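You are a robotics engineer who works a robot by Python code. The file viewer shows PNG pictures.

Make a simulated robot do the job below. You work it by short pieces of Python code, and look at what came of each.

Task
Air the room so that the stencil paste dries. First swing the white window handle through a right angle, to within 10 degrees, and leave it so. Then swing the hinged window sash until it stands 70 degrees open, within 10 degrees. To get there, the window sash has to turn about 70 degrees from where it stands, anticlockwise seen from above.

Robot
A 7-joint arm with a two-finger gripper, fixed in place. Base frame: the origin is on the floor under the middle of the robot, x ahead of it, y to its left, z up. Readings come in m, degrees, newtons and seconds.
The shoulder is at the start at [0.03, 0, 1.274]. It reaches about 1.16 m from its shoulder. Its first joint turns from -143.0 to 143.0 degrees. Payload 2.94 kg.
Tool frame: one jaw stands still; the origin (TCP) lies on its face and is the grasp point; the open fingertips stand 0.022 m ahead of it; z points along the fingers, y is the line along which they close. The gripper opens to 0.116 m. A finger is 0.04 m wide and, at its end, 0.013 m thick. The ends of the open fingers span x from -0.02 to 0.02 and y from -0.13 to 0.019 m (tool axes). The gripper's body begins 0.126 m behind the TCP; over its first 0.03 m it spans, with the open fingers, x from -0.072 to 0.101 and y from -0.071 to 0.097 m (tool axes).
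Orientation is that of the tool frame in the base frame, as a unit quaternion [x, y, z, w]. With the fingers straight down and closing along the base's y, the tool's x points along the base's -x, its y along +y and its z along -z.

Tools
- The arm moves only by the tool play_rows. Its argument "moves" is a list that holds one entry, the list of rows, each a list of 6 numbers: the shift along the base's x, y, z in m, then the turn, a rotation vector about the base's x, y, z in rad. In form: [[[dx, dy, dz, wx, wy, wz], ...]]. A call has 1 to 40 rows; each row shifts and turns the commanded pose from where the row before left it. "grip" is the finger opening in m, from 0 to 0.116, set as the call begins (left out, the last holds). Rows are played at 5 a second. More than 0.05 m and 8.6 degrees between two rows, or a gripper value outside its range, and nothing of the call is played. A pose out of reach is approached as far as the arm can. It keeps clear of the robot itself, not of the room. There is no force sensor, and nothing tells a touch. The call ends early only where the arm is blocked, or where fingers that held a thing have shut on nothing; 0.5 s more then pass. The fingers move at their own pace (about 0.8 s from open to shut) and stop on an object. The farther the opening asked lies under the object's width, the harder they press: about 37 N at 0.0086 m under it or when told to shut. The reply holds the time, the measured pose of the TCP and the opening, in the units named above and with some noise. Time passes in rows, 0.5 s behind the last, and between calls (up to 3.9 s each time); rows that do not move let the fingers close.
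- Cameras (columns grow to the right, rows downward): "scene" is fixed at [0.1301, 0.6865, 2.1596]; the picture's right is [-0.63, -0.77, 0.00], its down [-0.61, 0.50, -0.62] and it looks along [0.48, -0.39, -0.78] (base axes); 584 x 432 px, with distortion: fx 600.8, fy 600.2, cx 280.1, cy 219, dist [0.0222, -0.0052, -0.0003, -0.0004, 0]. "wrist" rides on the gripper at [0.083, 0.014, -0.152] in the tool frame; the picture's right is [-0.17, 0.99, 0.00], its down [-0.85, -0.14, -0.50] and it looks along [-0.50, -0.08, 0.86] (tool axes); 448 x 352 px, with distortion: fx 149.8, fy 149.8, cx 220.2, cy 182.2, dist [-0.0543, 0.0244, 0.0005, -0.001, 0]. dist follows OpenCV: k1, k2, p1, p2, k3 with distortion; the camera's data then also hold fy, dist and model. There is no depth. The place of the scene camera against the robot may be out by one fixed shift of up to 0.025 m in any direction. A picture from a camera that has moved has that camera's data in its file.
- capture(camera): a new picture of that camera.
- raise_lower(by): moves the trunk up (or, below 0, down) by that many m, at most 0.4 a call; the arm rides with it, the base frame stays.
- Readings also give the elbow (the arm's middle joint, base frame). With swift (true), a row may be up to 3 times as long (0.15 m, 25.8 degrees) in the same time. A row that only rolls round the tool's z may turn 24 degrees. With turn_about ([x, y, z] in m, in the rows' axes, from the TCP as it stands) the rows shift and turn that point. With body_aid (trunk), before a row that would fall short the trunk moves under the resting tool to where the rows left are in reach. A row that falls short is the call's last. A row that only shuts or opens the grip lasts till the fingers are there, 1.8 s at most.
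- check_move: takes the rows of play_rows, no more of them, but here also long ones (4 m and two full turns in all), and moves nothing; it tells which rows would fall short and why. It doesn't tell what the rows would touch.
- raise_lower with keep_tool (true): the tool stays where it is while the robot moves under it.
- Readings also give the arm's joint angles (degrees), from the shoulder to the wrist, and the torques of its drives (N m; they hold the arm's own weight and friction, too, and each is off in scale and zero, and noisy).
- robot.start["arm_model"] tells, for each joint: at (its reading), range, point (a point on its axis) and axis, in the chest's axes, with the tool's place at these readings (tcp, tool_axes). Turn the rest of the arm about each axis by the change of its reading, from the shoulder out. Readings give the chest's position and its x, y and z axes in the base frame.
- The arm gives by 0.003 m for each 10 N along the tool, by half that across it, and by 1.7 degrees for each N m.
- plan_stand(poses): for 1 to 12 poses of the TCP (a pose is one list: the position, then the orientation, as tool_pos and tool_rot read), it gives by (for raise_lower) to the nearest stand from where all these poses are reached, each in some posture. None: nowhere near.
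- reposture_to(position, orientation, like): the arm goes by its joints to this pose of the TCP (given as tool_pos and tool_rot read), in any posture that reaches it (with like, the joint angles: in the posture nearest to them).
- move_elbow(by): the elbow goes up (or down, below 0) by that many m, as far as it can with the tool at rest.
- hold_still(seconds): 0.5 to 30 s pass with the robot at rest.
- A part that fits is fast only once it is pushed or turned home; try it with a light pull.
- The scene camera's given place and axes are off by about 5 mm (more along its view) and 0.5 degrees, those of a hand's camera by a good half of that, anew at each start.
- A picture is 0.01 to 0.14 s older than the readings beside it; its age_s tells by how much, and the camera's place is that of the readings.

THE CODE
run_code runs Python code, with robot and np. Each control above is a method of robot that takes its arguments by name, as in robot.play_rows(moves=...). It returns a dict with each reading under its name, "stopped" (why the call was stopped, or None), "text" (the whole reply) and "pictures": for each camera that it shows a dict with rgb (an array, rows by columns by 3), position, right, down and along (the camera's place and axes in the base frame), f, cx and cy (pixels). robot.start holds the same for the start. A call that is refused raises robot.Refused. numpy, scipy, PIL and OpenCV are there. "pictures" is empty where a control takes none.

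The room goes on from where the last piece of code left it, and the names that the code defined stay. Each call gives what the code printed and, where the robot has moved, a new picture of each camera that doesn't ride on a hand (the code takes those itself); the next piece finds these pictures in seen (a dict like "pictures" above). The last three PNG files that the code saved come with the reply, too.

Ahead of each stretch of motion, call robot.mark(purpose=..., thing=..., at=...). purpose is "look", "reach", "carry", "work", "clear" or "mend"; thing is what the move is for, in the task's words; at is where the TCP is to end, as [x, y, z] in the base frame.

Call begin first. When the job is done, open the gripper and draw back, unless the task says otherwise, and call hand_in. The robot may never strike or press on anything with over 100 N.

Request:
begin()

```text
The code runs in /workdir/runs/start0.
time: 0.0
tool_pos: [0.2119, 0.3612, 1.5769]
tool_rot: [0.0, 1.0, 0.0, 0.0]
width: 0.1159
joint angles: [-55.5, 3.7, -3.5, 13.1, 7.7, 38.6, 60.3]
joint torques: [-0.86, -8.8, 1.41, -5.11, -0.01, 0.15, -0.07]
elbow: [0.1016, 0.1618, 1.8527]
trunk travel left (down, up): [-0.452, 0.038]
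chest position: [0.0007, 0.0022, 1.3581]
chest axes: [[1.0, 0.0002, -0.0007], [-0.0002, 1.0, -0.0011], [0.0007, 0.0011, 1.0]]
at 0 s; pictures: scene
```

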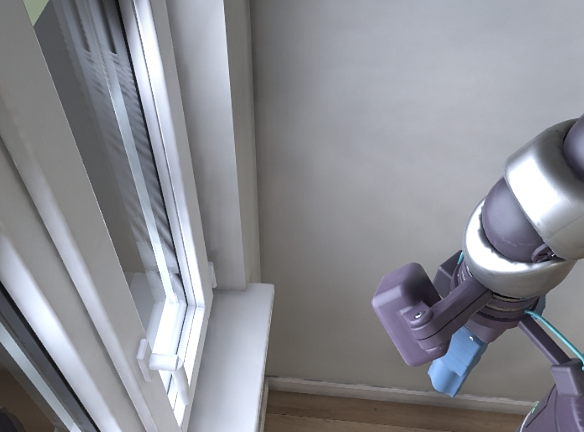

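```python
import pprint
from PIL import Image
s=robot.start
for k,v in s.items():
    if k not in('pictures',): print(k, v)
for k,p in s['pictures'].items():
    print(k,{a:b for a,b in p.items() if a!='rgb'})
w=robot.capture(camera='wrist')
p=w['pictures']['wrist']
print({a:b for a,b in p.items() if a!='rgb'})
Image.fromarray(p['rgb']).resize((1344,1056),Image.LANCZOS).save('w0.png')
sc=s['pictures']['scene']
Image.fromarray(sc['rgb']).resize((1752,1296),Image.LANCZOS).save('s0.png')
```

```text
stopped None
text time: 0.0
tool_pos: [0.2119, 0.3612, 1.5769]
tool_rot: [0.0, 1.0, 0.0, 0.0]
width: 0.1159
joint angles: [-55.5, 3.7, -3.5, 13.1, 7.7, 38.6, 60.3]
joint torques: [-0.86, -8.8, 1.41, -5.11, -0.01, 0.15, -0.07]
elbow: [0.1016, 0.1618, 1.8527]
trunk travel left (down, up): [-0.452, 0.038]
chest position: [0.0007, 0.0022, 1.3581]
chest axes: [[1.0, 0.0002, -0.0007], [-0.0002, 1.0, -0.0011], [0.0007, 0.0011, 1.0]]
time 0.0
tool_pos [0.2119, 0.3612, 1.5769]
tool_rot [0.0, 1.0, 0.0, 0.0]
width 0.1159
joint angles [-55.5, 3.7, -3.5, 13.1, 7.7, 38.6, 60.3]
joint torques [-0.86, -8.8, 1.41, -5.11, -0.01, 0.15, -0.07]
elbow [0.1016, 0.1618, 1.8527]
trunk travel left (down, up) [-0.452, 0.038]
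chest position [0.0007, 0.0022, 1.3581]
chest axes [[1.0, 0.0002, -0.0007], [-0.0002, 1.0, -0.0011], [0.0007, 0.0011, 1.0]]
arm_model {'at': [-55.47, 3.73, -3.54, 13.14, 7.75, 38.65, 60.34], 'range': [[-141.0, 141.0], [-24.0, 37.0], [-36.0, 36.0], [-17.0, 37.0], [-164.0, 164.0], [-39.0, 39.0], [-172.0, 172.0]], 'point': [[0.0292, -0.0015, -0.084], [0.0365, 0.0092, 0.1367], [0.048, 0.0333, 0.2703], [0.0992, 0.1617, 0.495], [0.1297, 0.2149, 0.5249], [0.211, 0.3572, 0.4835], [0.211, 0.3573, 0.4235]], 'axis': [[0.0007, 0.0011, -1.0], [-2.4713, 1.7007, 0.0003], [1.1125, 1.6166, -0.3858], [-3.324, 2.172, -0.4835], [0.446, 0.7802, 0.4386], [-2.6046, 1.4886, 0.0008], [0.0004, 0.0013, -1.0]], 'slides': [False, False, False, False, False, False, False], 'tcp': [0.2111, 0.3576, 0.2205], 'tool_axes': [[-1.0, 0.0015, -0.0004], [0.0015, 1.0, 0.0013], [0.0004, 0.0013, -1.0]]}
scene {'position': array([0.1301, 0.6865, 2.1596]), 'right': array([-0.6328, -0.7743,  0.    ]), 'down': array([-0.6066,  0.4958, -0.6215]), 'along': array([ 0.4812, -0.3933, -0.7834]), 'f': 600.8, 'cx': 280.1, 'cy': 219.0, 'fy': 600.2, 'dist': array([ 0.0222, -0.0052, -0.0003, -0.0004,  0.    ]), 'model': 'radial', 'age_s': 0.033}
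wrist {'position': array([0.1297, 0.3757, 1.7275]), 'right': array([ 0.1652,  0.9863, -0.001 ]), 'down': array([ 0.8527, -0.1423,  0.5027]), 'along': array([ 0.4957, -0.0839, -0.8644]), 'f': 149.8, 'cx': 220.2, 'cy': 182.2, 'fy': 149.8, 'dist': array([-0.0543,  0.0244,  0.0005, -0.001 ,  0.    ]), 'model': 'radial', 'age_s': 0.029}
{'position': array([0.1297, 0.3757, 1.7275]), 'right': array([ 0.1652,  0.9863, -0.001 ]), 'down': array([ 0.8527, -0.1423,  0.5027]), 'along': array([ 0.4957, -0.0839, -0.8644]), 'f': 149.8, 'cx': 220.2, 'cy': 182.2, 'fy': 149.8, 'dist': array([-0.0543,  0.0244,  0.0005, -0.001 ,  0.    ]), 'model': 'radial', 'age_s': 0.029}
at 0 s; pictures: w0.png, s0.png
```

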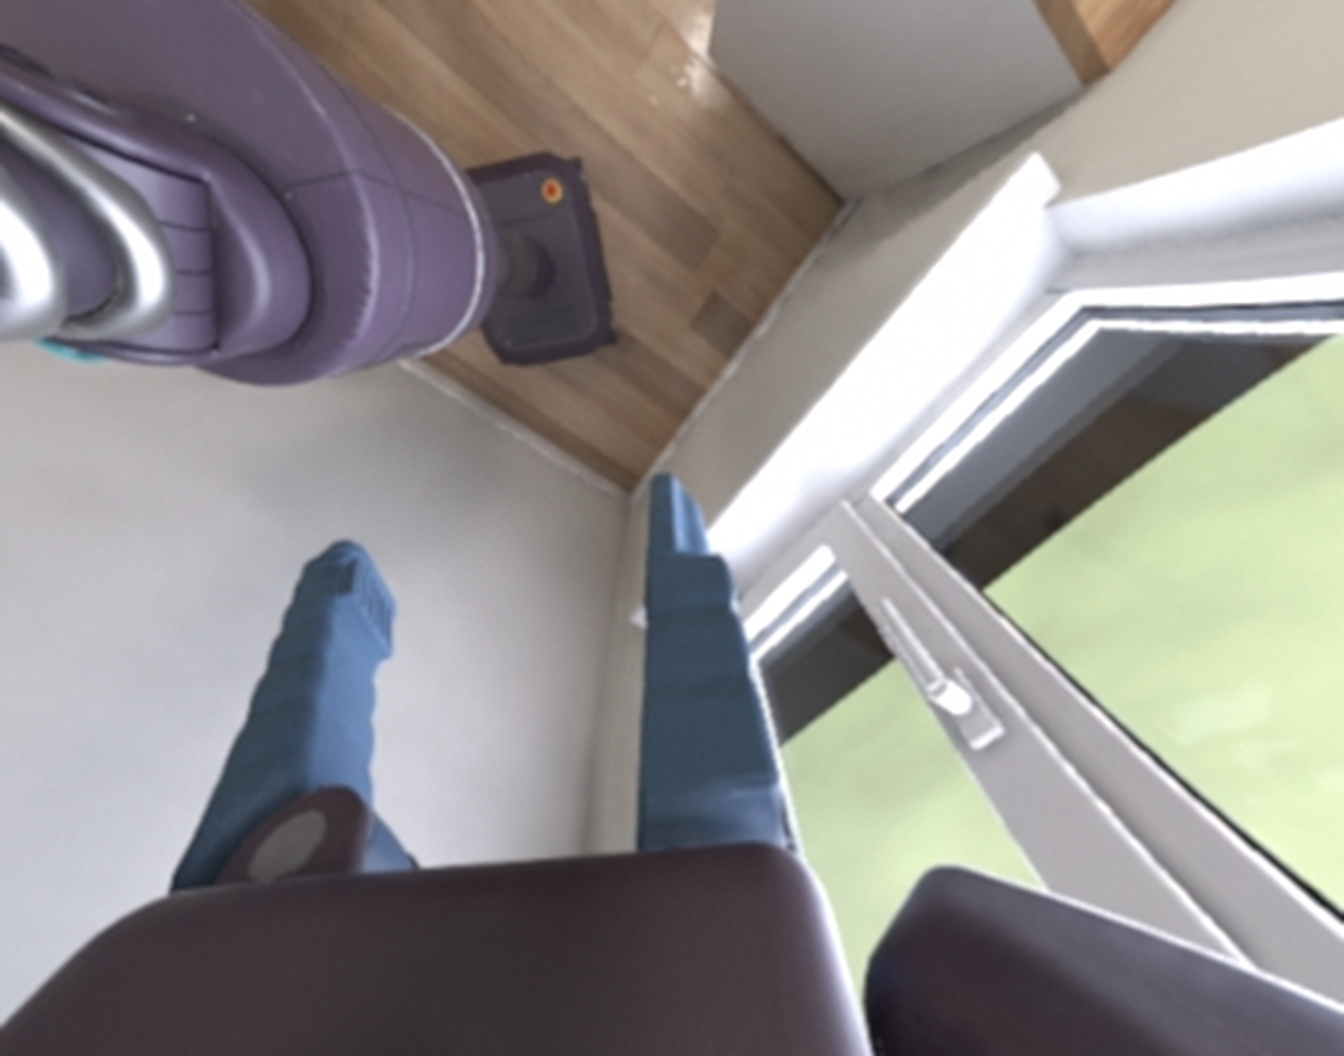

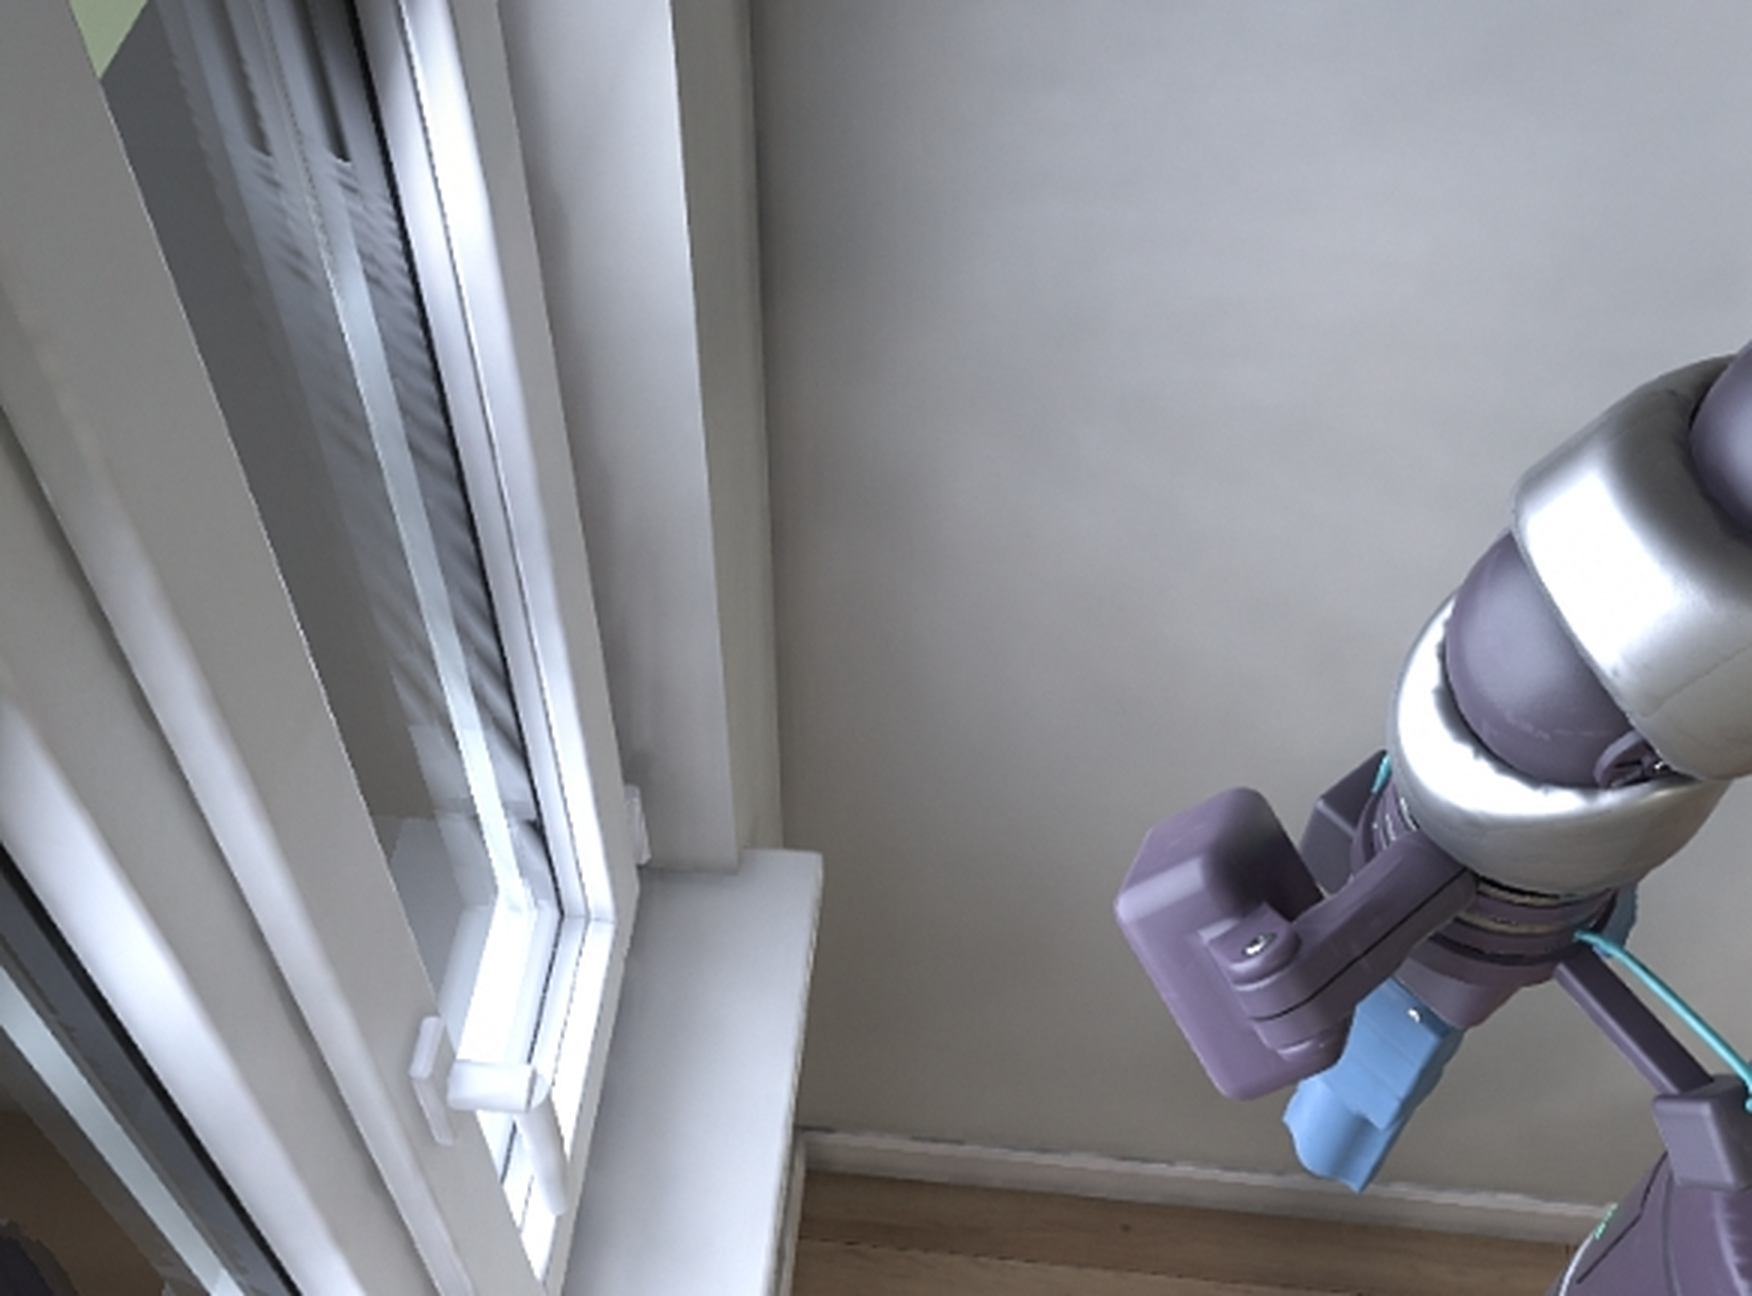

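```python
import cv2
from PIL import ImageDraw
from scipy.spatial.transform import Rotation as Rot
np.set_printoptions(precision=4,suppress=True)
S0=sc; W0=p
def KD(c):
    return np.array([[c['f'],0,c['cx']],[0,c['fy'],c['cy']],[0,0,1.]]),np.array(c['dist'],float)
def RM(c): return np.array([c['right'],c['down'],c['along']],float)
def ray(c,u,v):
    K,D=KD(c)
    x=cv2.undistortPointsIter(np.array([[[u,v]]],float),K,D,None,None,(3,100,1e-9))[0,0]
    d=RM(c).T@np.array([x[0],x[1],1]); return np.array(c['position'],float),d/np.linalg.norm(d)
def proj(c,P):
    P=np.atleast_2d(np.array(P,float)); K,D=KD(c)
    X=(P-c['position'])@RM(c).T
    return cv2.projectPoints(X,np.zeros(3),np.zeros(3),K,D)[0][:,0]
def tri(*obs):
    A=np.zeros((3,3));b=np.zeros(3);rs=[ray(*o) for o in obs]
    for o,d in rs:
        M=np.eye(3)-np.outer(d,d);A+=M;b+=M@o
    P=np.linalg.solve(A,b)
    return P,[np.linalg.norm(np.cross(P-o,d)) for o,d in rs]
def onplane(c,u,v,n,d0):
    o,d=ray(c,u,v); n=np.array(n,float); return o+d*(d0-n@o)/(n@d)
def zoom(c,box,name,k=8,pts=None,gamma=1.0,step=10):
    x0,y0,x1,y1=box
    a=c['rgb'][y0:y1,x0:x1].astype(float)/255
    a=(a**gamma*255).astype(np.uint8)
    im=Image.fromarray(a).resize(((x1-x0)*k,(y1-y0)*k),Image.BICUBIC)
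    d=ImageDraw.Draw(im)
    for x in range((x0//step+1)*step,x1,step):
        X=(x-x0+.5)*k; d.line([X,0,X,8],fill='red'); d.text((X+2,8),str(x),fill='red')
    for y in range((y0//step+1)*step,y1,step):
        Y=(y-y0+.5)*k; d.line([0,Y,8,Y],fill='red'); d.text((10,Y-4),str(y),fill='red')
    for x in range((x0//step+1)*step,x1,step):
        for y in range((y0//step+1)*step,y1,step):
            d.point([(x-x0+.5)*k,(y-y0+.5)*k],fill='red')
    if pts is not None:
        for u,v in pts:
            X=(u-x0+.5)*k;Y=(v-y0+.5)*k; d.ellipse([X-2,Y-2,X+2,Y+2],outline='lime')
    im.save(name)
zoom(S0,(110,310,220,432),'a.png',10)
zoom(W0,(260,150,360,270),'b.png',10,gamma=1.6)
zoom(S0,(160,230,290,340),'c.png',9)
```

```text
at 0 s; pictures: a.png, b.png, c.png
```

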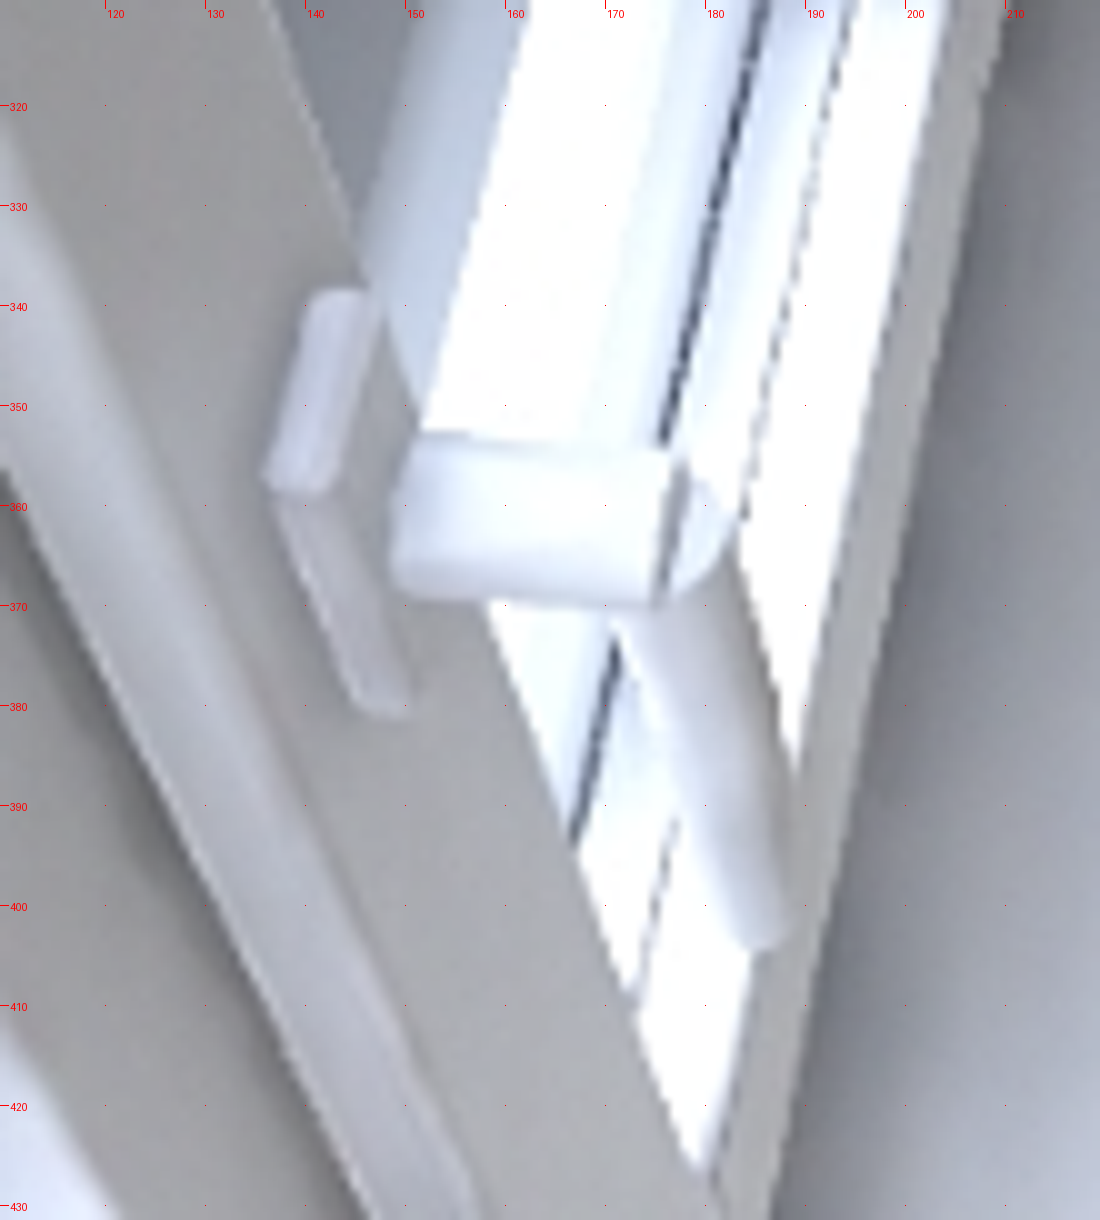

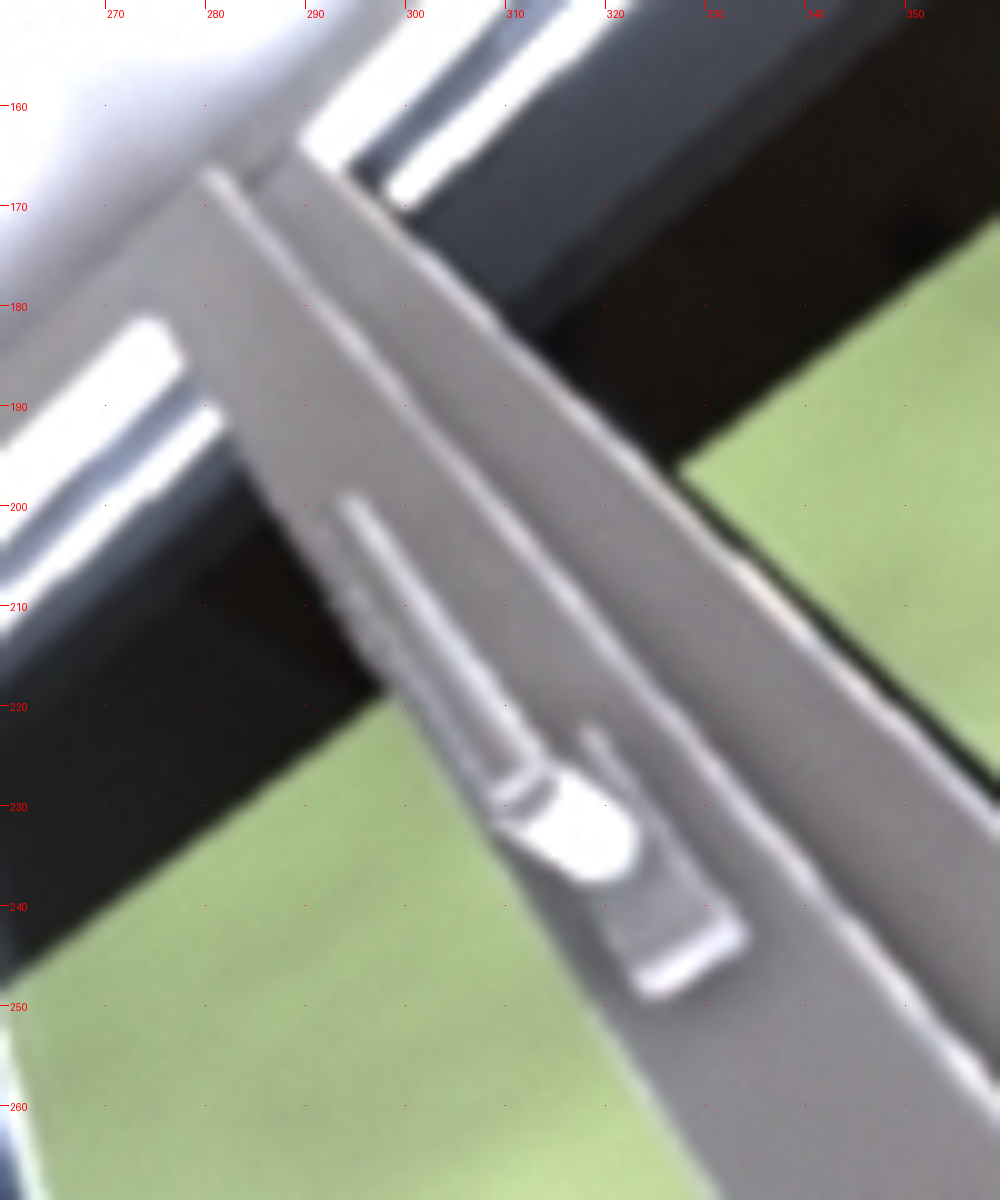

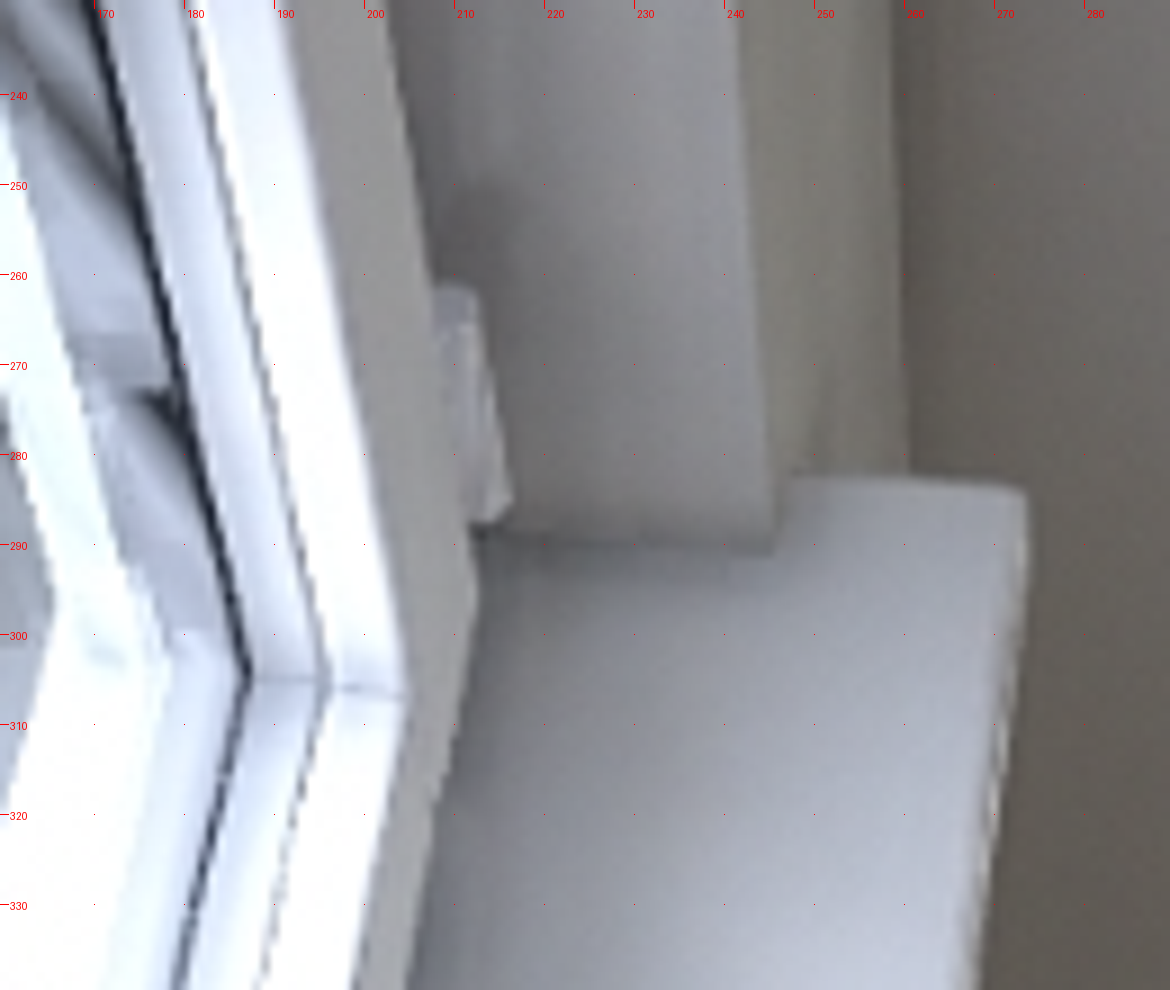

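```python
pairs={'plate top near(front)':((142.5,359),(332.5,241.5)),
'plate top far(front)':((147,339),(323.5,247.5)),
'neck end top':((176.5,361),(313.3,230.5)),
'lever tip':((186,403),(293,200)),
'sash inner bottom corner':((179.5,427),(274.5,181)),
'sill corner':((273.5,284),(211,207)),
'floor corner':((267,391),(210,163)),
}
for k,(a,b) in pairs.items():
    print(k,tri((S0,*a),(W0,*b)))
# horizontal direction
def hdir(c,a,b,z):
    A=onplane(c,*a,[0,0,1],z);B=onplane(c,*b,[0,0,1],z);d=B-A
    return A,B,np.degrees(np.arctan2(d[1],d[0]))
print(hdir(S0,(179.5,427),(204.5,307),1.1))
print(hdir(S0,(166.5,394),(187,305),1.1))
print(hdir(S0,(258,431),(273.5,284),1.0))
print(hdir(W0,(345,51),(236,178),1.0))
print(hdir(W0,(358,97),(290,163),1.1))
print(hdir(W0,(281,68),(210,163),0))
print(hdir(W0,(134,121),(210,163),0))
print(hdir(S0,(267,391),(524,414),0))
print(hdir(S0,(212,289),(245,291),1.0))
```

```text
plate top near(front) (array([0.4891, 0.6097, 1.4791]), [np.float64(0.00418903238297959), np.float64(0.0041890323829792235)])
plate top far(front) (array([0.509 , 0.5909, 1.4795]), [np.float64(0.004688792782174068), np.float64(0.004688792782174116)])
neck end top (array([0.475 , 0.5745, 1.4496]), [np.float64(0.004320823298533554), np.float64(0.004320823298533346)])
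lever tip (array([0.4793, 0.5782, 1.3079]), [np.float64(0.004554519313588717), np.float64(0.004554519313588623)])
sash inner bottom corner (array([0.5415, 0.585 , 1.074 ]), [np.float64(0.0012104832425685569), np.float64(0.0012104832425686317)])
sill corner (array([0.7175, 0.223 , 0.9873]), [np.float64(0.007662353452092174), np.float64(0.007662353452092094)])
floor corner (array([ 0.9585,  0.0817, -0.322 ]), [np.float64(0.001465649753518581), np.float64(0.0014656497535184994)])
(array([0.5305, 0.588 , 1.1   ]), array([0.7019, 0.4159, 1.1   ]), np.float64(-45.12433989279758))
(array([0.5962, 0.5732, 1.1   ]), array([0.7281, 0.4406, 1.1   ]), np.float64(-45.15325927701058))
(array([0.4663, 0.4664, 1.    ]), array([0.706 , 0.2352, 1.    ]), np.float64(-43.98339473475522))
(array([0.0571, 0.8675, 1.    ]), array([0.5348, 0.3958, 1.    ]), np.float64(-44.645973201744006))
(array([0.2114, 0.8829, 1.1   ]), array([0.442 , 0.6457, 1.1   ]), np.float64(-45.81767813579205))
(array([-0.0145,  0.9806,  0.    ]), array([0.8272, 0.1286, 0.    ]), np.float64(-45.34950039016751))
(array([ 0.1984, -0.5955, -0.    ]), array([0.8272, 0.1286, 0.    ]), np.float64(49.028585547289616))
(array([0.8522, 0.1594, 0.    ]), array([ 0.1946, -0.511 ,  0.    ]), np.float64(-134.4465491710134))
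(array([0.7834, 0.3507, 1.    ]), array([0.7321, 0.2964, 1.    ]), np.float64(-133.32423915948823))
at 0 s; pictures: none, as the robot has not moved
```

```python
from scipy.optimize import least_squares
AM=s['arm_model']; q_at=np.array(AM['at']); PT=np.array(AM['point']); AX=np.array(AM['axis']); RG=np.array(AM['range'])
CH=np.array(s['chest position']); CA=np.array(s['chest axes']).T
def fk(q,dz=0):
    R=np.eye(3);t=np.zeros(3);pts=[];axs=[]
    for i in range(7):
        pts.append(R@PT[i]+t); axs.append(R@AX[i])
        Ri=Rot.from_rotvec(AX[i]*np.radians(q[i]-q_at[i])).as_matrix()
        t=t+R@(PT[i]-Ri@PT[i]);R=R@Ri
    p=R@np.array(AM['tcp'])+t; Rt=R@np.array(AM['tool_axes']).T
    o=CH+[0,0,dz]
    return CA@p+o, CA@Rt, np.array(pts)@CA.T+o, np.array(axs)@CA.T
print(fk(q_at))
print(fk(np.zeros(7)))
print(proj(S0,[W0['position'],s['tool_pos']]),proj(S0,fk(q_at)[2][4:]))
# finger tip corners
R0=Rot.from_quat(s['tool_rot']).as_matrix();P0=np.array(s['tool_pos'])
tp=np.array([[x,y,0.022] for x in(-.02,.02) for y in (0,.013,-.116,-.13)]+[[0,0,0]])@R0.T+P0
zoom(S0,(360,230,584,432),'a.png',6,pts=proj(S0,np.vstack([tp,W0['position']])))
zoom(W0,(0,100,448,352),'b.png',3,pts=proj(W0,tp),step=20)
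```

```text
(array([0.2119, 0.3601, 1.5781]), array([[-1.    ,  0.0013, -0.0003],
       [ 0.0013,  1.    ,  0.0002],
       [ 0.0003,  0.0002, -1.    ]]), array([[0.0298, 0.0006, 1.2741],
       [0.0373, 0.0116, 1.4948],
       [0.0489, 0.0358, 1.6283],
       [0.1002, 0.1645, 1.8529],
       [0.1307, 0.2177, 1.8827],
       [0.212 , 0.36  , 1.8411],
       [0.2119, 0.36  , 1.7811]]), array([[-0.    ,  0.    , -1.    ],
       [-2.4716,  1.7002,  0.0002],
       [ 1.1119,  1.6164, -0.3884],
       [-3.3248,  2.1708, -0.4836],
       [ 0.4462,  0.7808,  0.4374],
       [-2.6049,  1.4881,  0.001 ],
       [-0.0003,  0.0002, -1.    ]]))
(array([0.2414, 0.0049, 2.3396]), array([[ 1.    ,  0.    ,  0.0002],
       [-0.    ,  1.    , -0.    ],
       [-0.0002,  0.    ,  1.    ]]), array([[0.0298, 0.0006, 1.2741],
       [0.0431, 0.0007, 1.4948],
       [0.0432, 0.0049, 1.6309],
       [0.1322, 0.0049, 1.8793],
       [0.1322, 0.0048, 1.9475],
       [0.2413, 0.0048, 2.0766],
       [0.2413, 0.0049, 2.1366]]), array([[-0.    ,  0.    , -1.    ],
       [-0.0003,  3.    ,  0.0002],
       [ 2.    ,  0.0002, -0.0002],
       [-0.0005,  4.    ,  0.0001],
       [ 0.0003, -0.    ,  1.    ],
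       [-0.0001,  3.    ,  0.0001],
       [ 0.0002, -0.    ,  1.    ]]))
[[596.2647 369.3576]
 [473.3908 364.9398]] [[830.0812 126.841 ]
 [570.7307 199.3418]
 [541.1098 249.7817]]
at 0 s; pictures: a.png, b.png
```

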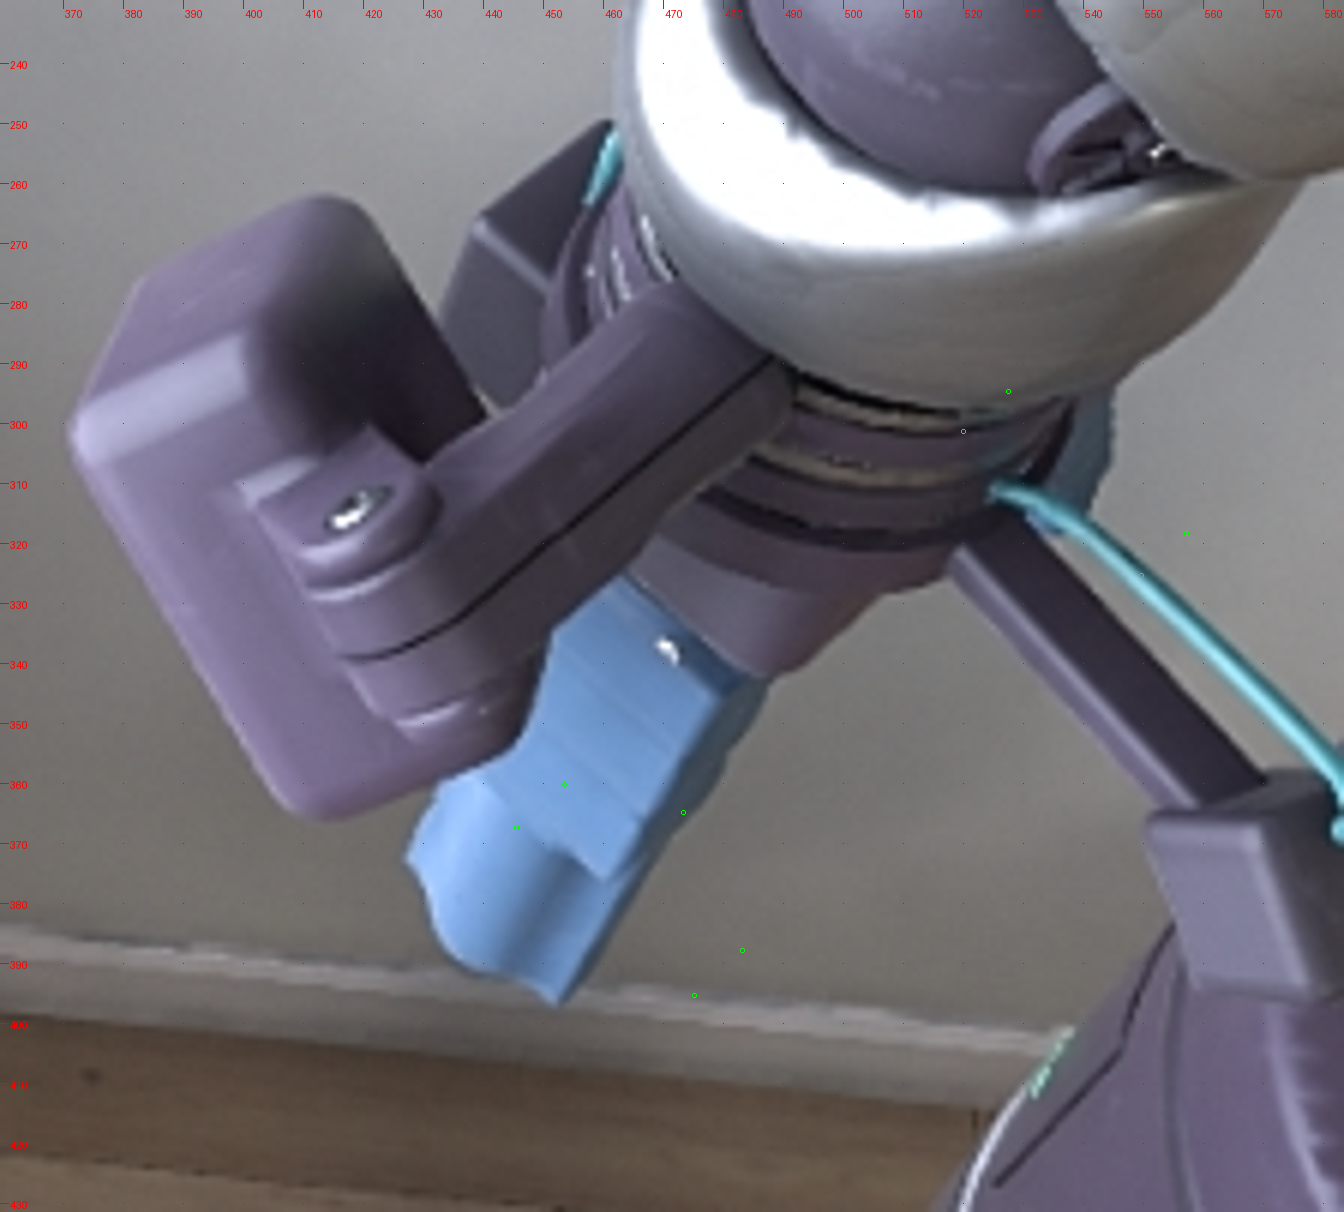

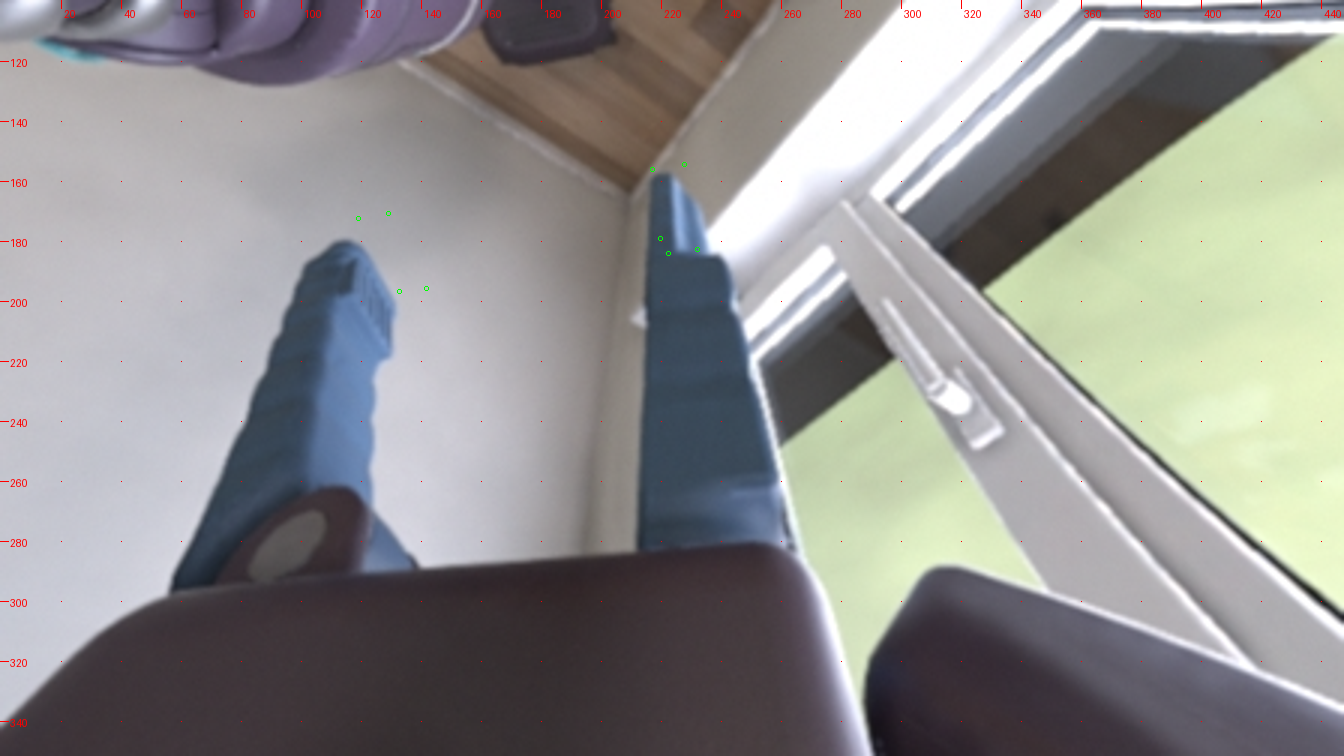

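```python
def shifted(c,d):
    c=dict(c); c['position']=np.array(c['position'])+d; return c
U=np.array([1,-1,0])/2**.5; N=np.array([-1,-1,0])/2**.5; Z=np.array([0,0,1.])
def wf(P): P=np.array(P); return np.stack([P@U,P@N,P@Z],-1)
for sh in [(0.02,0),(0.024,-0.005),(0.024,0.005)]:
    S0c=shifted(S0,sh[0]*S0['right']+sh[1]*S0['down'])
    print(sh)
    for k,(a,b) in pairs.items():
        P,e=tri((S0c,*a),(W0,*b)); print('  ',k,P,wf(P),round(e[0],4))
S0c=shifted(S0,0.024*S0['right']-0.005*S0['down'])
for uv in [(267,391),(400,402),(524,414)]: print('side floor scene',wf(onplane(S0c,*uv,Z,0)))
for uv in [(140,122),(175,141),(210,163),(281,68)]: print('floor wrist',wf(onplane(W0,*uv,Z,0)))
zoom(W0,(120,40,320,240),'b.png',6,step=10)
zoom(S0,(240,350,330,432),'a.png',10,step=10,gamma=0.7)
```

```text
(0.02, 0)
   plate top near(front) [0.4686 0.5961 1.4935] [-0.0902 -0.7528  1.4935] 0.0037
   plate top far(front) [0.4875 0.578  1.4941] [-0.0641 -0.7534  1.4941] 0.0038
   neck end top [0.4535 0.562  1.467 ] [-0.0767 -0.7181  1.467 ] 0.0039
   lever tip [0.4564 0.5657 1.3344] [-0.0773 -0.7227  1.3344] 0.0051
   sash inner bottom corner [0.5147 0.5726 1.1143] [-0.0409 -0.7688  1.1143] 0.0025
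   sill corner [0.6745 0.2325 1.044 ] [ 0.3126 -0.6414  1.044 ] 0.0045
   floor corner [ 0.8923  0.1054 -0.1597] [ 0.5564 -0.7054 -0.1597] 0.0007
(0.024, -0.005)
   plate top near(front) [0.4666 0.5922 1.4971] [-0.0888 -0.7487  1.4971] 0.0012
   plate top far(front) [0.4855 0.5743 1.4976] [-0.0629 -0.7494  1.4976] 0.0012
   neck end top [0.4514 0.5582 1.4711] [-0.0756 -0.7139  1.4711] 0.0014
   lever tip [0.4536 0.5618 1.3407] [-0.0766 -0.718   1.3407] 0.0028
   sash inner bottom corner [0.5108 0.5687 1.1239] [-0.0409 -0.7633  1.1239] 0.0003
   sill corner [0.6706 0.2316 1.052 ] [ 0.3104 -0.638   1.052 ] 0.0016
   floor corner [ 0.8797  0.1093 -0.1235] [ 0.5448 -0.6993 -0.1235] 0.0029
(0.024, 0.005)
   plate top near(front) [0.4623 0.5945 1.4958] [-0.0935 -0.7473  1.4958] 0.0061
   plate top far(front) [0.4809 0.5766 1.4965] [-0.0677 -0.7477  1.4965] 0.006
   neck end top [0.4472 0.5607 1.4698] [-0.0803 -0.7127  1.4698] 0.0062
   lever tip [0.4501 0.5645 1.3388] [-0.0809 -0.7174  1.3388] 0.0076
   sash inner bottom corner [0.508  0.5715 1.1208] [-0.0449 -0.7633  1.1208] 0.0051
   sill corner [0.6613 0.2371 1.0587] [ 0.3    -0.6353  1.0587] 0.0063
   floor corner [ 0.8783  0.111  -0.1309] [ 0.5426 -0.6995 -0.1309] 0.0019
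side floor scene [ 0.4974 -0.692   0.    ]
side floor scene [ 0.5051 -0.1985  0.    ]
side floor scene [0.5065 0.2484 0.    ]
floor wrist [0.5333 0.2221 0.    ]
floor wrist [ 0.4995 -0.1926  0.    ]
floor wrist [ 0.494  -0.6758  0.    ]
floor wrist [-0.7036 -0.6832  0.    ]
at 0 s; pictures: b.png, a.png
```

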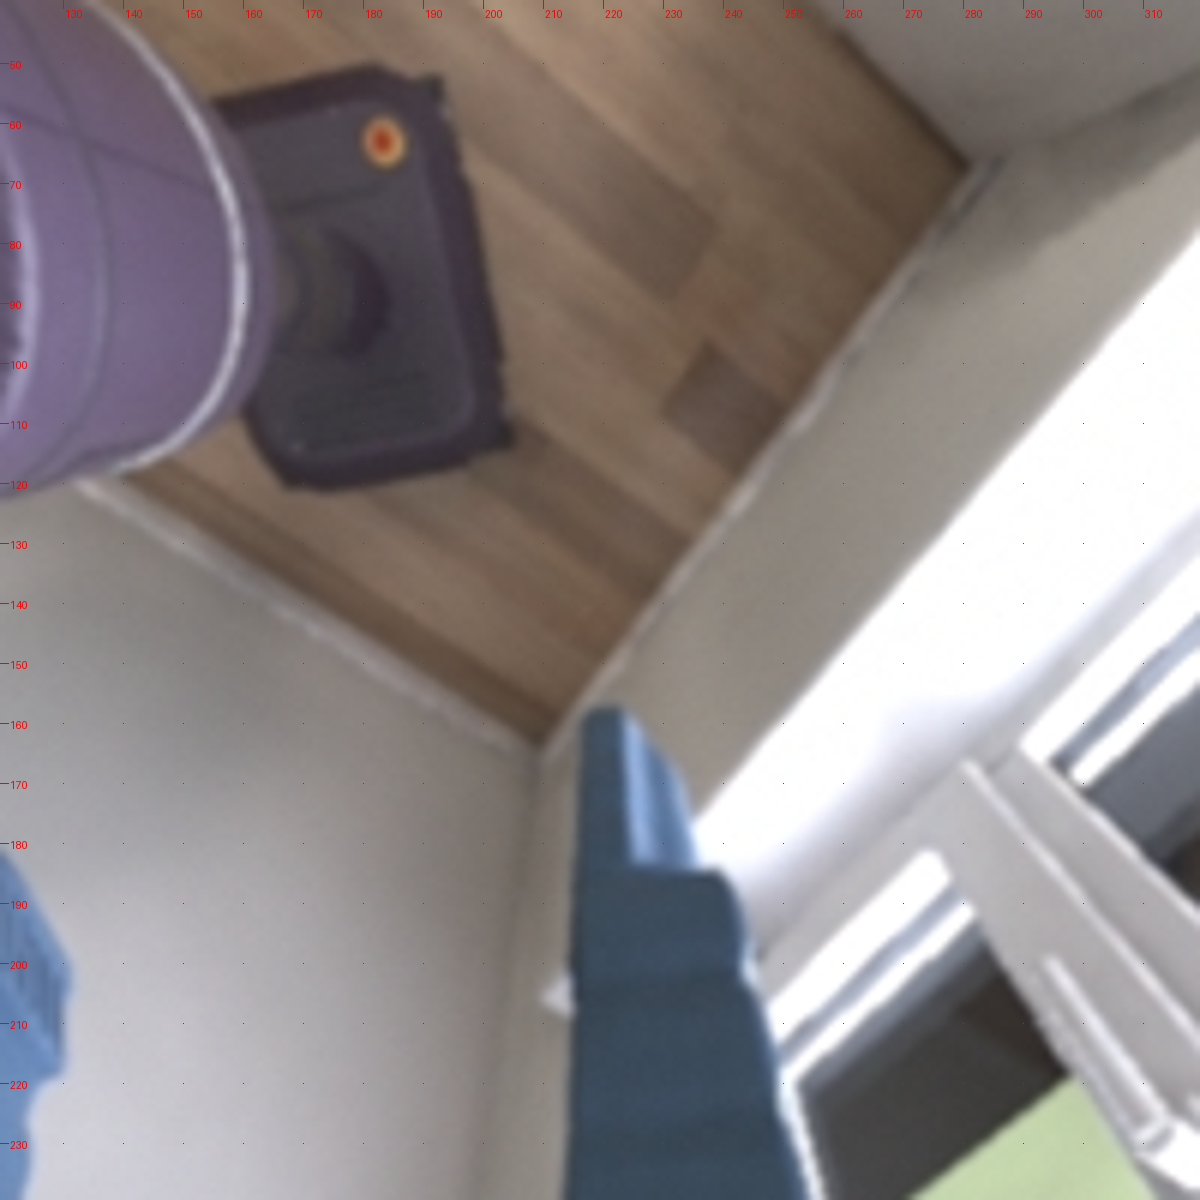

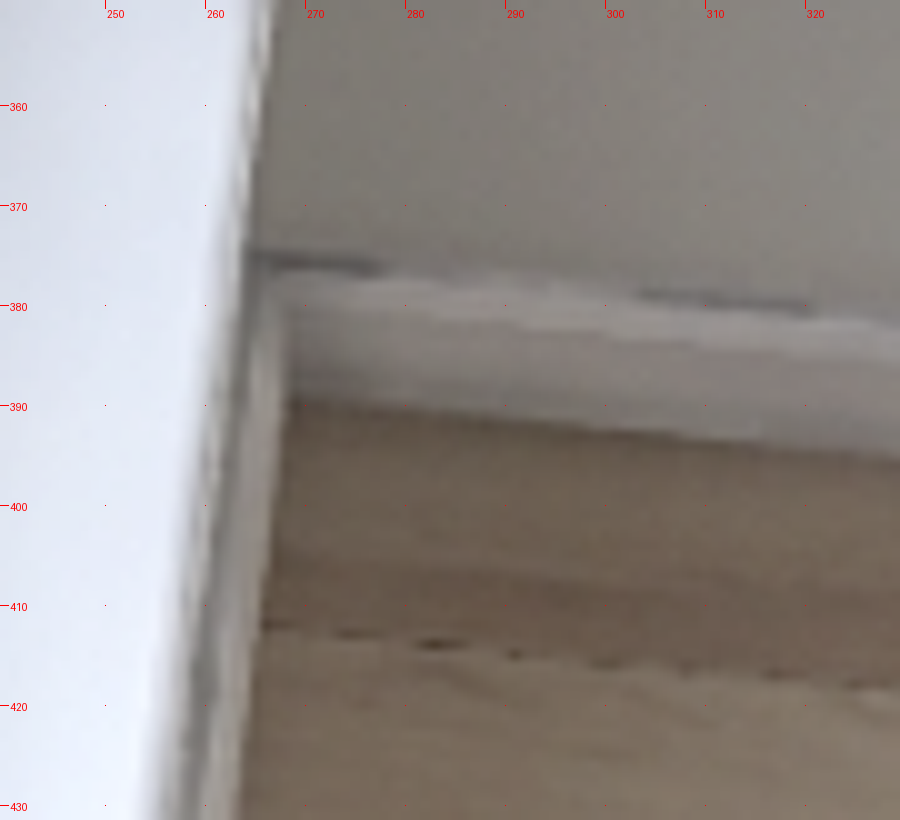

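```python
for nm,uv in [('hinge top',(210,262)),('hinge bot',(214,287)),('sash outer corner',(212.5,296)),('sash inner corner',(204.5,307)),('inner near',(179.5,427))]:
    print(nm,wf(onplane(S0c,*uv,N,-0.76)),wf(onplane(S0c,*uv,Z,1.124)))
def Wp(u,n,z): return u*U+n*N+z*Z
HA=Wp(-0.076,-0.716,1.460)   # handle axis at lever centre
HG=Wp(0.255,-0.755,0)
def Rax(a,deg): return Rot.from_rotvec(np.array(a)*np.radians(deg)).as_matrix()
def grasp(alpha,opt,r):
    z=-N*np.cos(np.radians(alpha))-Z*np.sin(np.radians(alpha))
    y=-U if opt=='A' else U
    R=np.column_stack([np.cross(y,z),y,z])
    return HA-r*Z+0.01*y,R
def pose(g,h,sw):
    P,R=g; A=Rax(N,h); P=HA+A@(P-HA);R=A@R
    B=Rax(Z,sw); return HG+B@(P-HG),B@R
SC=np.array([1,3,2,4,1,3,1.])
def ik(P,R,q0,dz=0,w=0.002):
    def f(q):
        p,Rt,_,_=fk(q,dz)
        return np.r_[(p-P)*100,Rot.from_matrix(Rt@R.T).as_rotvec()*30,(q-q0)*SC*w]
    r=least_squares(f,np.clip(q0,RG[:,0]+.01,RG[:,1]-.01),bounds=(RG[:,0],RG[:,1]))
    return r.x,np.linalg.norm(r.fun[:6])
from scipy.spatial.transform import Slerp
def interp(a,b,n):
    rv=Rot.from_matrix(b[1]@a[1].T).as_rotvec()
    return [(a[0]+(b[0]-a[0])*t,Rot.from_rotvec(rv*t).as_matrix()@a[1]) for t in np.linspace(0,1,n+1)[1:]]
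print(wf(pose(grasp(0,'A',.08),90,0)[0]))
for opt in 'AB':
  for al in (0,20,35,50):
    g=grasp(al,opt,0.075); q=q_at.copy()
    path=interp((P0,R0),g,12)+[pose(g,h,0) for h in np.linspace(15,90,6)]+[pose(g,90,a) for a in np.linspace(10,70,7)]
    print(opt,al)
    for i,(P,R) in enumerate(path):
        q,e=ik(P,R,q)
        if i in(11,17,21,24): pts=fk(q)[2]; print('  ',i,q.round(0),round(e,2),'elbow',wf(pts[3]).round(2),'wrist',wf(pts[5]).round(2),'tcp',wf(P).round(2))
```

```text
hinge top [ 0.2706 -0.76    1.1741] [ 0.304  -0.7704  1.124 ]
hinge bot [ 0.2704 -0.76    1.0812] [ 0.2444 -0.7518  1.124 ]
sash outer corner [ 0.2502 -0.76    1.0781] [ 0.2232 -0.7513  1.124 ]
sash inner corner [ 0.1892 -0.76    1.1375] [ 0.1968 -0.7627  1.124 ]
inner near [-0.0466 -0.76    1.14  ] [-0.0413 -0.7632  1.124 ]
[ 0.004 -0.716  1.45 ]
A 0
   11 [-15.  15. -35.  15.  55. -10.  -4.] 0.0 elbow [-0.07 -0.34  1.58] wrist [-0.09 -0.45  1.38] tcp [-0.09 -0.72  1.38]
   17 [-12.  11. -36.  17.  37.  -9. -69.] 0.0 elbow [-0.07 -0.32  1.62] wrist [-0.   -0.45  1.45] tcp [-0.   -0.72  1.45]
   21 [ 11.  15. -36.  21. -22. -30. -43.] 0.0 elbow [ 0.07 -0.35  1.58] wrist [ 0.25 -0.36  1.45] tcp [ 0.08 -0.56  1.45]
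   24 [ 25.  23. -24.  10. -77. -33. -25.] 0.0 elbow [ 0.26 -0.31  1.52] wrist [ 0.45 -0.41  1.45] tcp [ 0.2  -0.5   1.45]
A 20
   11 [-21.  12. -31.  16.  49.  -0.   2.] 0.0 elbow [-0.09 -0.32  1.65] wrist [-0.09 -0.47  1.47] tcp [-0.09 -0.72  1.38]
   17 [ -20.   14.  -29.   18.   70.  -11. -110.] 0.0 elbow [-0.06 -0.35  1.64] wrist [-0.09 -0.47  1.45] tcp [-0.   -0.72  1.45]
   21 [ -0.  14. -36.  26.  -0. -28. -45.] 0.0 elbow [ 0.   -0.35  1.6 ] wrist [ 0.17 -0.31  1.45] tcp [ 0.08 -0.56  1.45]
   24 [ 30.  18. -32.  17. -51. -32. -40.] 0.0 elbow [ 0.22 -0.31  1.57] wrist [ 0.41 -0.33  1.45] tcp [ 0.2  -0.5   1.45]
A 35
   11 [-43.  14. -17.  16.  -9.   6.  41.] 0.0 elbow [-0.11 -0.34  1.69] wrist [-0.09 -0.5   1.54] tcp [-0.09 -0.72  1.38]
   17 [-35.  18. -36.  16. -65.  22.  45.] 0.0 elbow [-0.17 -0.3   1.55] wrist [-0.15 -0.5   1.45] tcp [-0.   -0.72  1.45]
   21 [  -7.   15.  -36.   37. -164.   39.  141.] 8.62 elbow [-0.03 -0.35  1.58] wrist [ 0.14 -0.38  1.44] tcp [ 0.08 -0.56  1.45]
   24 [  -3.   15.  -36.   37. -164.   39.  141.] 21.64 elbow [-0.   -0.35  1.58] wrist [ 0.17 -0.37  1.44] tcp [ 0.2  -0.5   1.45]
A 50
   11 [-50.  15.  -6.  12.  -3.  16.  17.] 0.0 elbow [-0.06 -0.36  1.71] wrist [-0.09 -0.55  1.59] tcp [-0.09 -0.72  1.38]
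   17 [-49.  22. -23.  12. -72.  29.  28.] 0.0 elbow [-0.18 -0.34  1.54] wrist [-0.2  -0.55  1.45] tcp [-0.   -0.72  1.45]
   21 [ -38.   24.  -36.   37. -104.   31.  144.] 8.23 elbow [-0.19 -0.29  1.48] wrist [ 0.   -0.36  1.38] tcp [ 0.08 -0.56  1.45]
   24 [   1.   15.  -36.   37. -164.   39.  141.] 16.14 elbow [ 0.01 -0.35  1.58] wrist [ 0.19 -0.36  1.44] tcp [ 0.2  -0.5   1.45]
B 0
   11 [-93.  16.  36.  15. -25. -11. 160.] 0.0 elbow [ 0.   -0.35  1.57] wrist [-0.07 -0.45  1.39] tcp [-0.07 -0.72  1.38]
   17 [-76.  12.  30.  18. -23. -10.  66.] 0.0 elbow [ 0.08 -0.34  1.65] wrist [-0.   -0.45  1.47] tcp [-0.   -0.72  1.47]
   21 [-43.  12.  25.  27. -94. -17. 111.] 0.0 elbow [ 0.22 -0.28  1.68] wrist [ 0.25 -0.36  1.47] tcp [ 0.08 -0.56  1.47]
   24 [ -20.   22.   10.   14. -109.  -35.  146.] 0.0 elbow [ 0.26 -0.34  1.56] wrist [ 0.45 -0.41  1.47] tcp [ 0.2  -0.5   1.47]
B 20
   11 [-85.  13.  36.  16.   6.  -4. 122.] 0.0 elbow [ 0.06 -0.34  1.61] wrist [-0.07 -0.47  1.47] tcp [-0.07 -0.72  1.38]
   17 [-78.  15.  26.  18.  13. -15.  48.] 0.0 elbow [ 0.03 -0.36  1.63] wrist [-0.09 -0.47  1.47] tcp [-0.   -0.72  1.47]
   21 [-44.  11.  25.  29. -60. -16.  84.] 0.0 elbow [ 0.21 -0.27  1.69] wrist [ 0.17 -0.31  1.47] tcp [ 0.08 -0.56  1.47]
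   24 [ -23.   17.   17.   23. -110.  -26.  126.] 0.0 elbow [ 0.27 -0.28  1.64] wrist [ 0.41 -0.33  1.47] tcp [ 0.2  -0.5   1.47]
B 35
   11 [-44.  15.   0.  20.  55.   0. 125.] 0.0 elbow [ 0.02 -0.37  1.7 ] wrist [-0.07 -0.5   1.54] tcp [-0.07 -0.72  1.38]
   17 [-44.  18.  -9.  18.  68. -18.  50.] 0.0 elbow [-0.05 -0.39  1.64] wrist [-0.15 -0.5   1.47] tcp [-0.   -0.72  1.47]
   21 [-23.  16. -14.  30.  -5. -28. 109.] 0.0 elbow [ 0.03 -0.38  1.67] wrist [ 0.11 -0.3   1.47] tcp [ 0.08 -0.56  1.47]
   24 [  8.  17. -16.  25. -56. -32. 118.] 0.0 elbow [ 0.21 -0.34  1.64] wrist [ 0.35 -0.29  1.47] tcp [ 0.2  -0.5   1.47]
B 50
   11 [-22.  12. -20.  14.  39.  14. 172.] 3.39 elbow [-0.02 -0.34  1.71] wrist [-0.03 -0.52  1.58] tcp [-0.07 -0.72  1.38]
   17 [-28.  27. -33.  -1. -84.  33. 172.] 0.0 elbow [-0.12 -0.34  1.44] wrist [-0.2  -0.55  1.47] tcp [-0.   -0.72  1.47]
   21 [-27.  37. -36. -17. -97.  23. 120.] 17.27 elbow [-0.15 -0.27  1.34] wrist [-0.12 -0.45  1.47] tcp [ 0.08 -0.56  1.47]
   24 [ 71.  37. -36. -17.  63.  34.  56.] 6.08 elbow [ 0.29 -0.16  1.34] wrist [ 0.36 -0.29  1.51] tcp [ 0.2  -0.5   1.47]
at 0 s; pictures: none, as the robot has not moved
```

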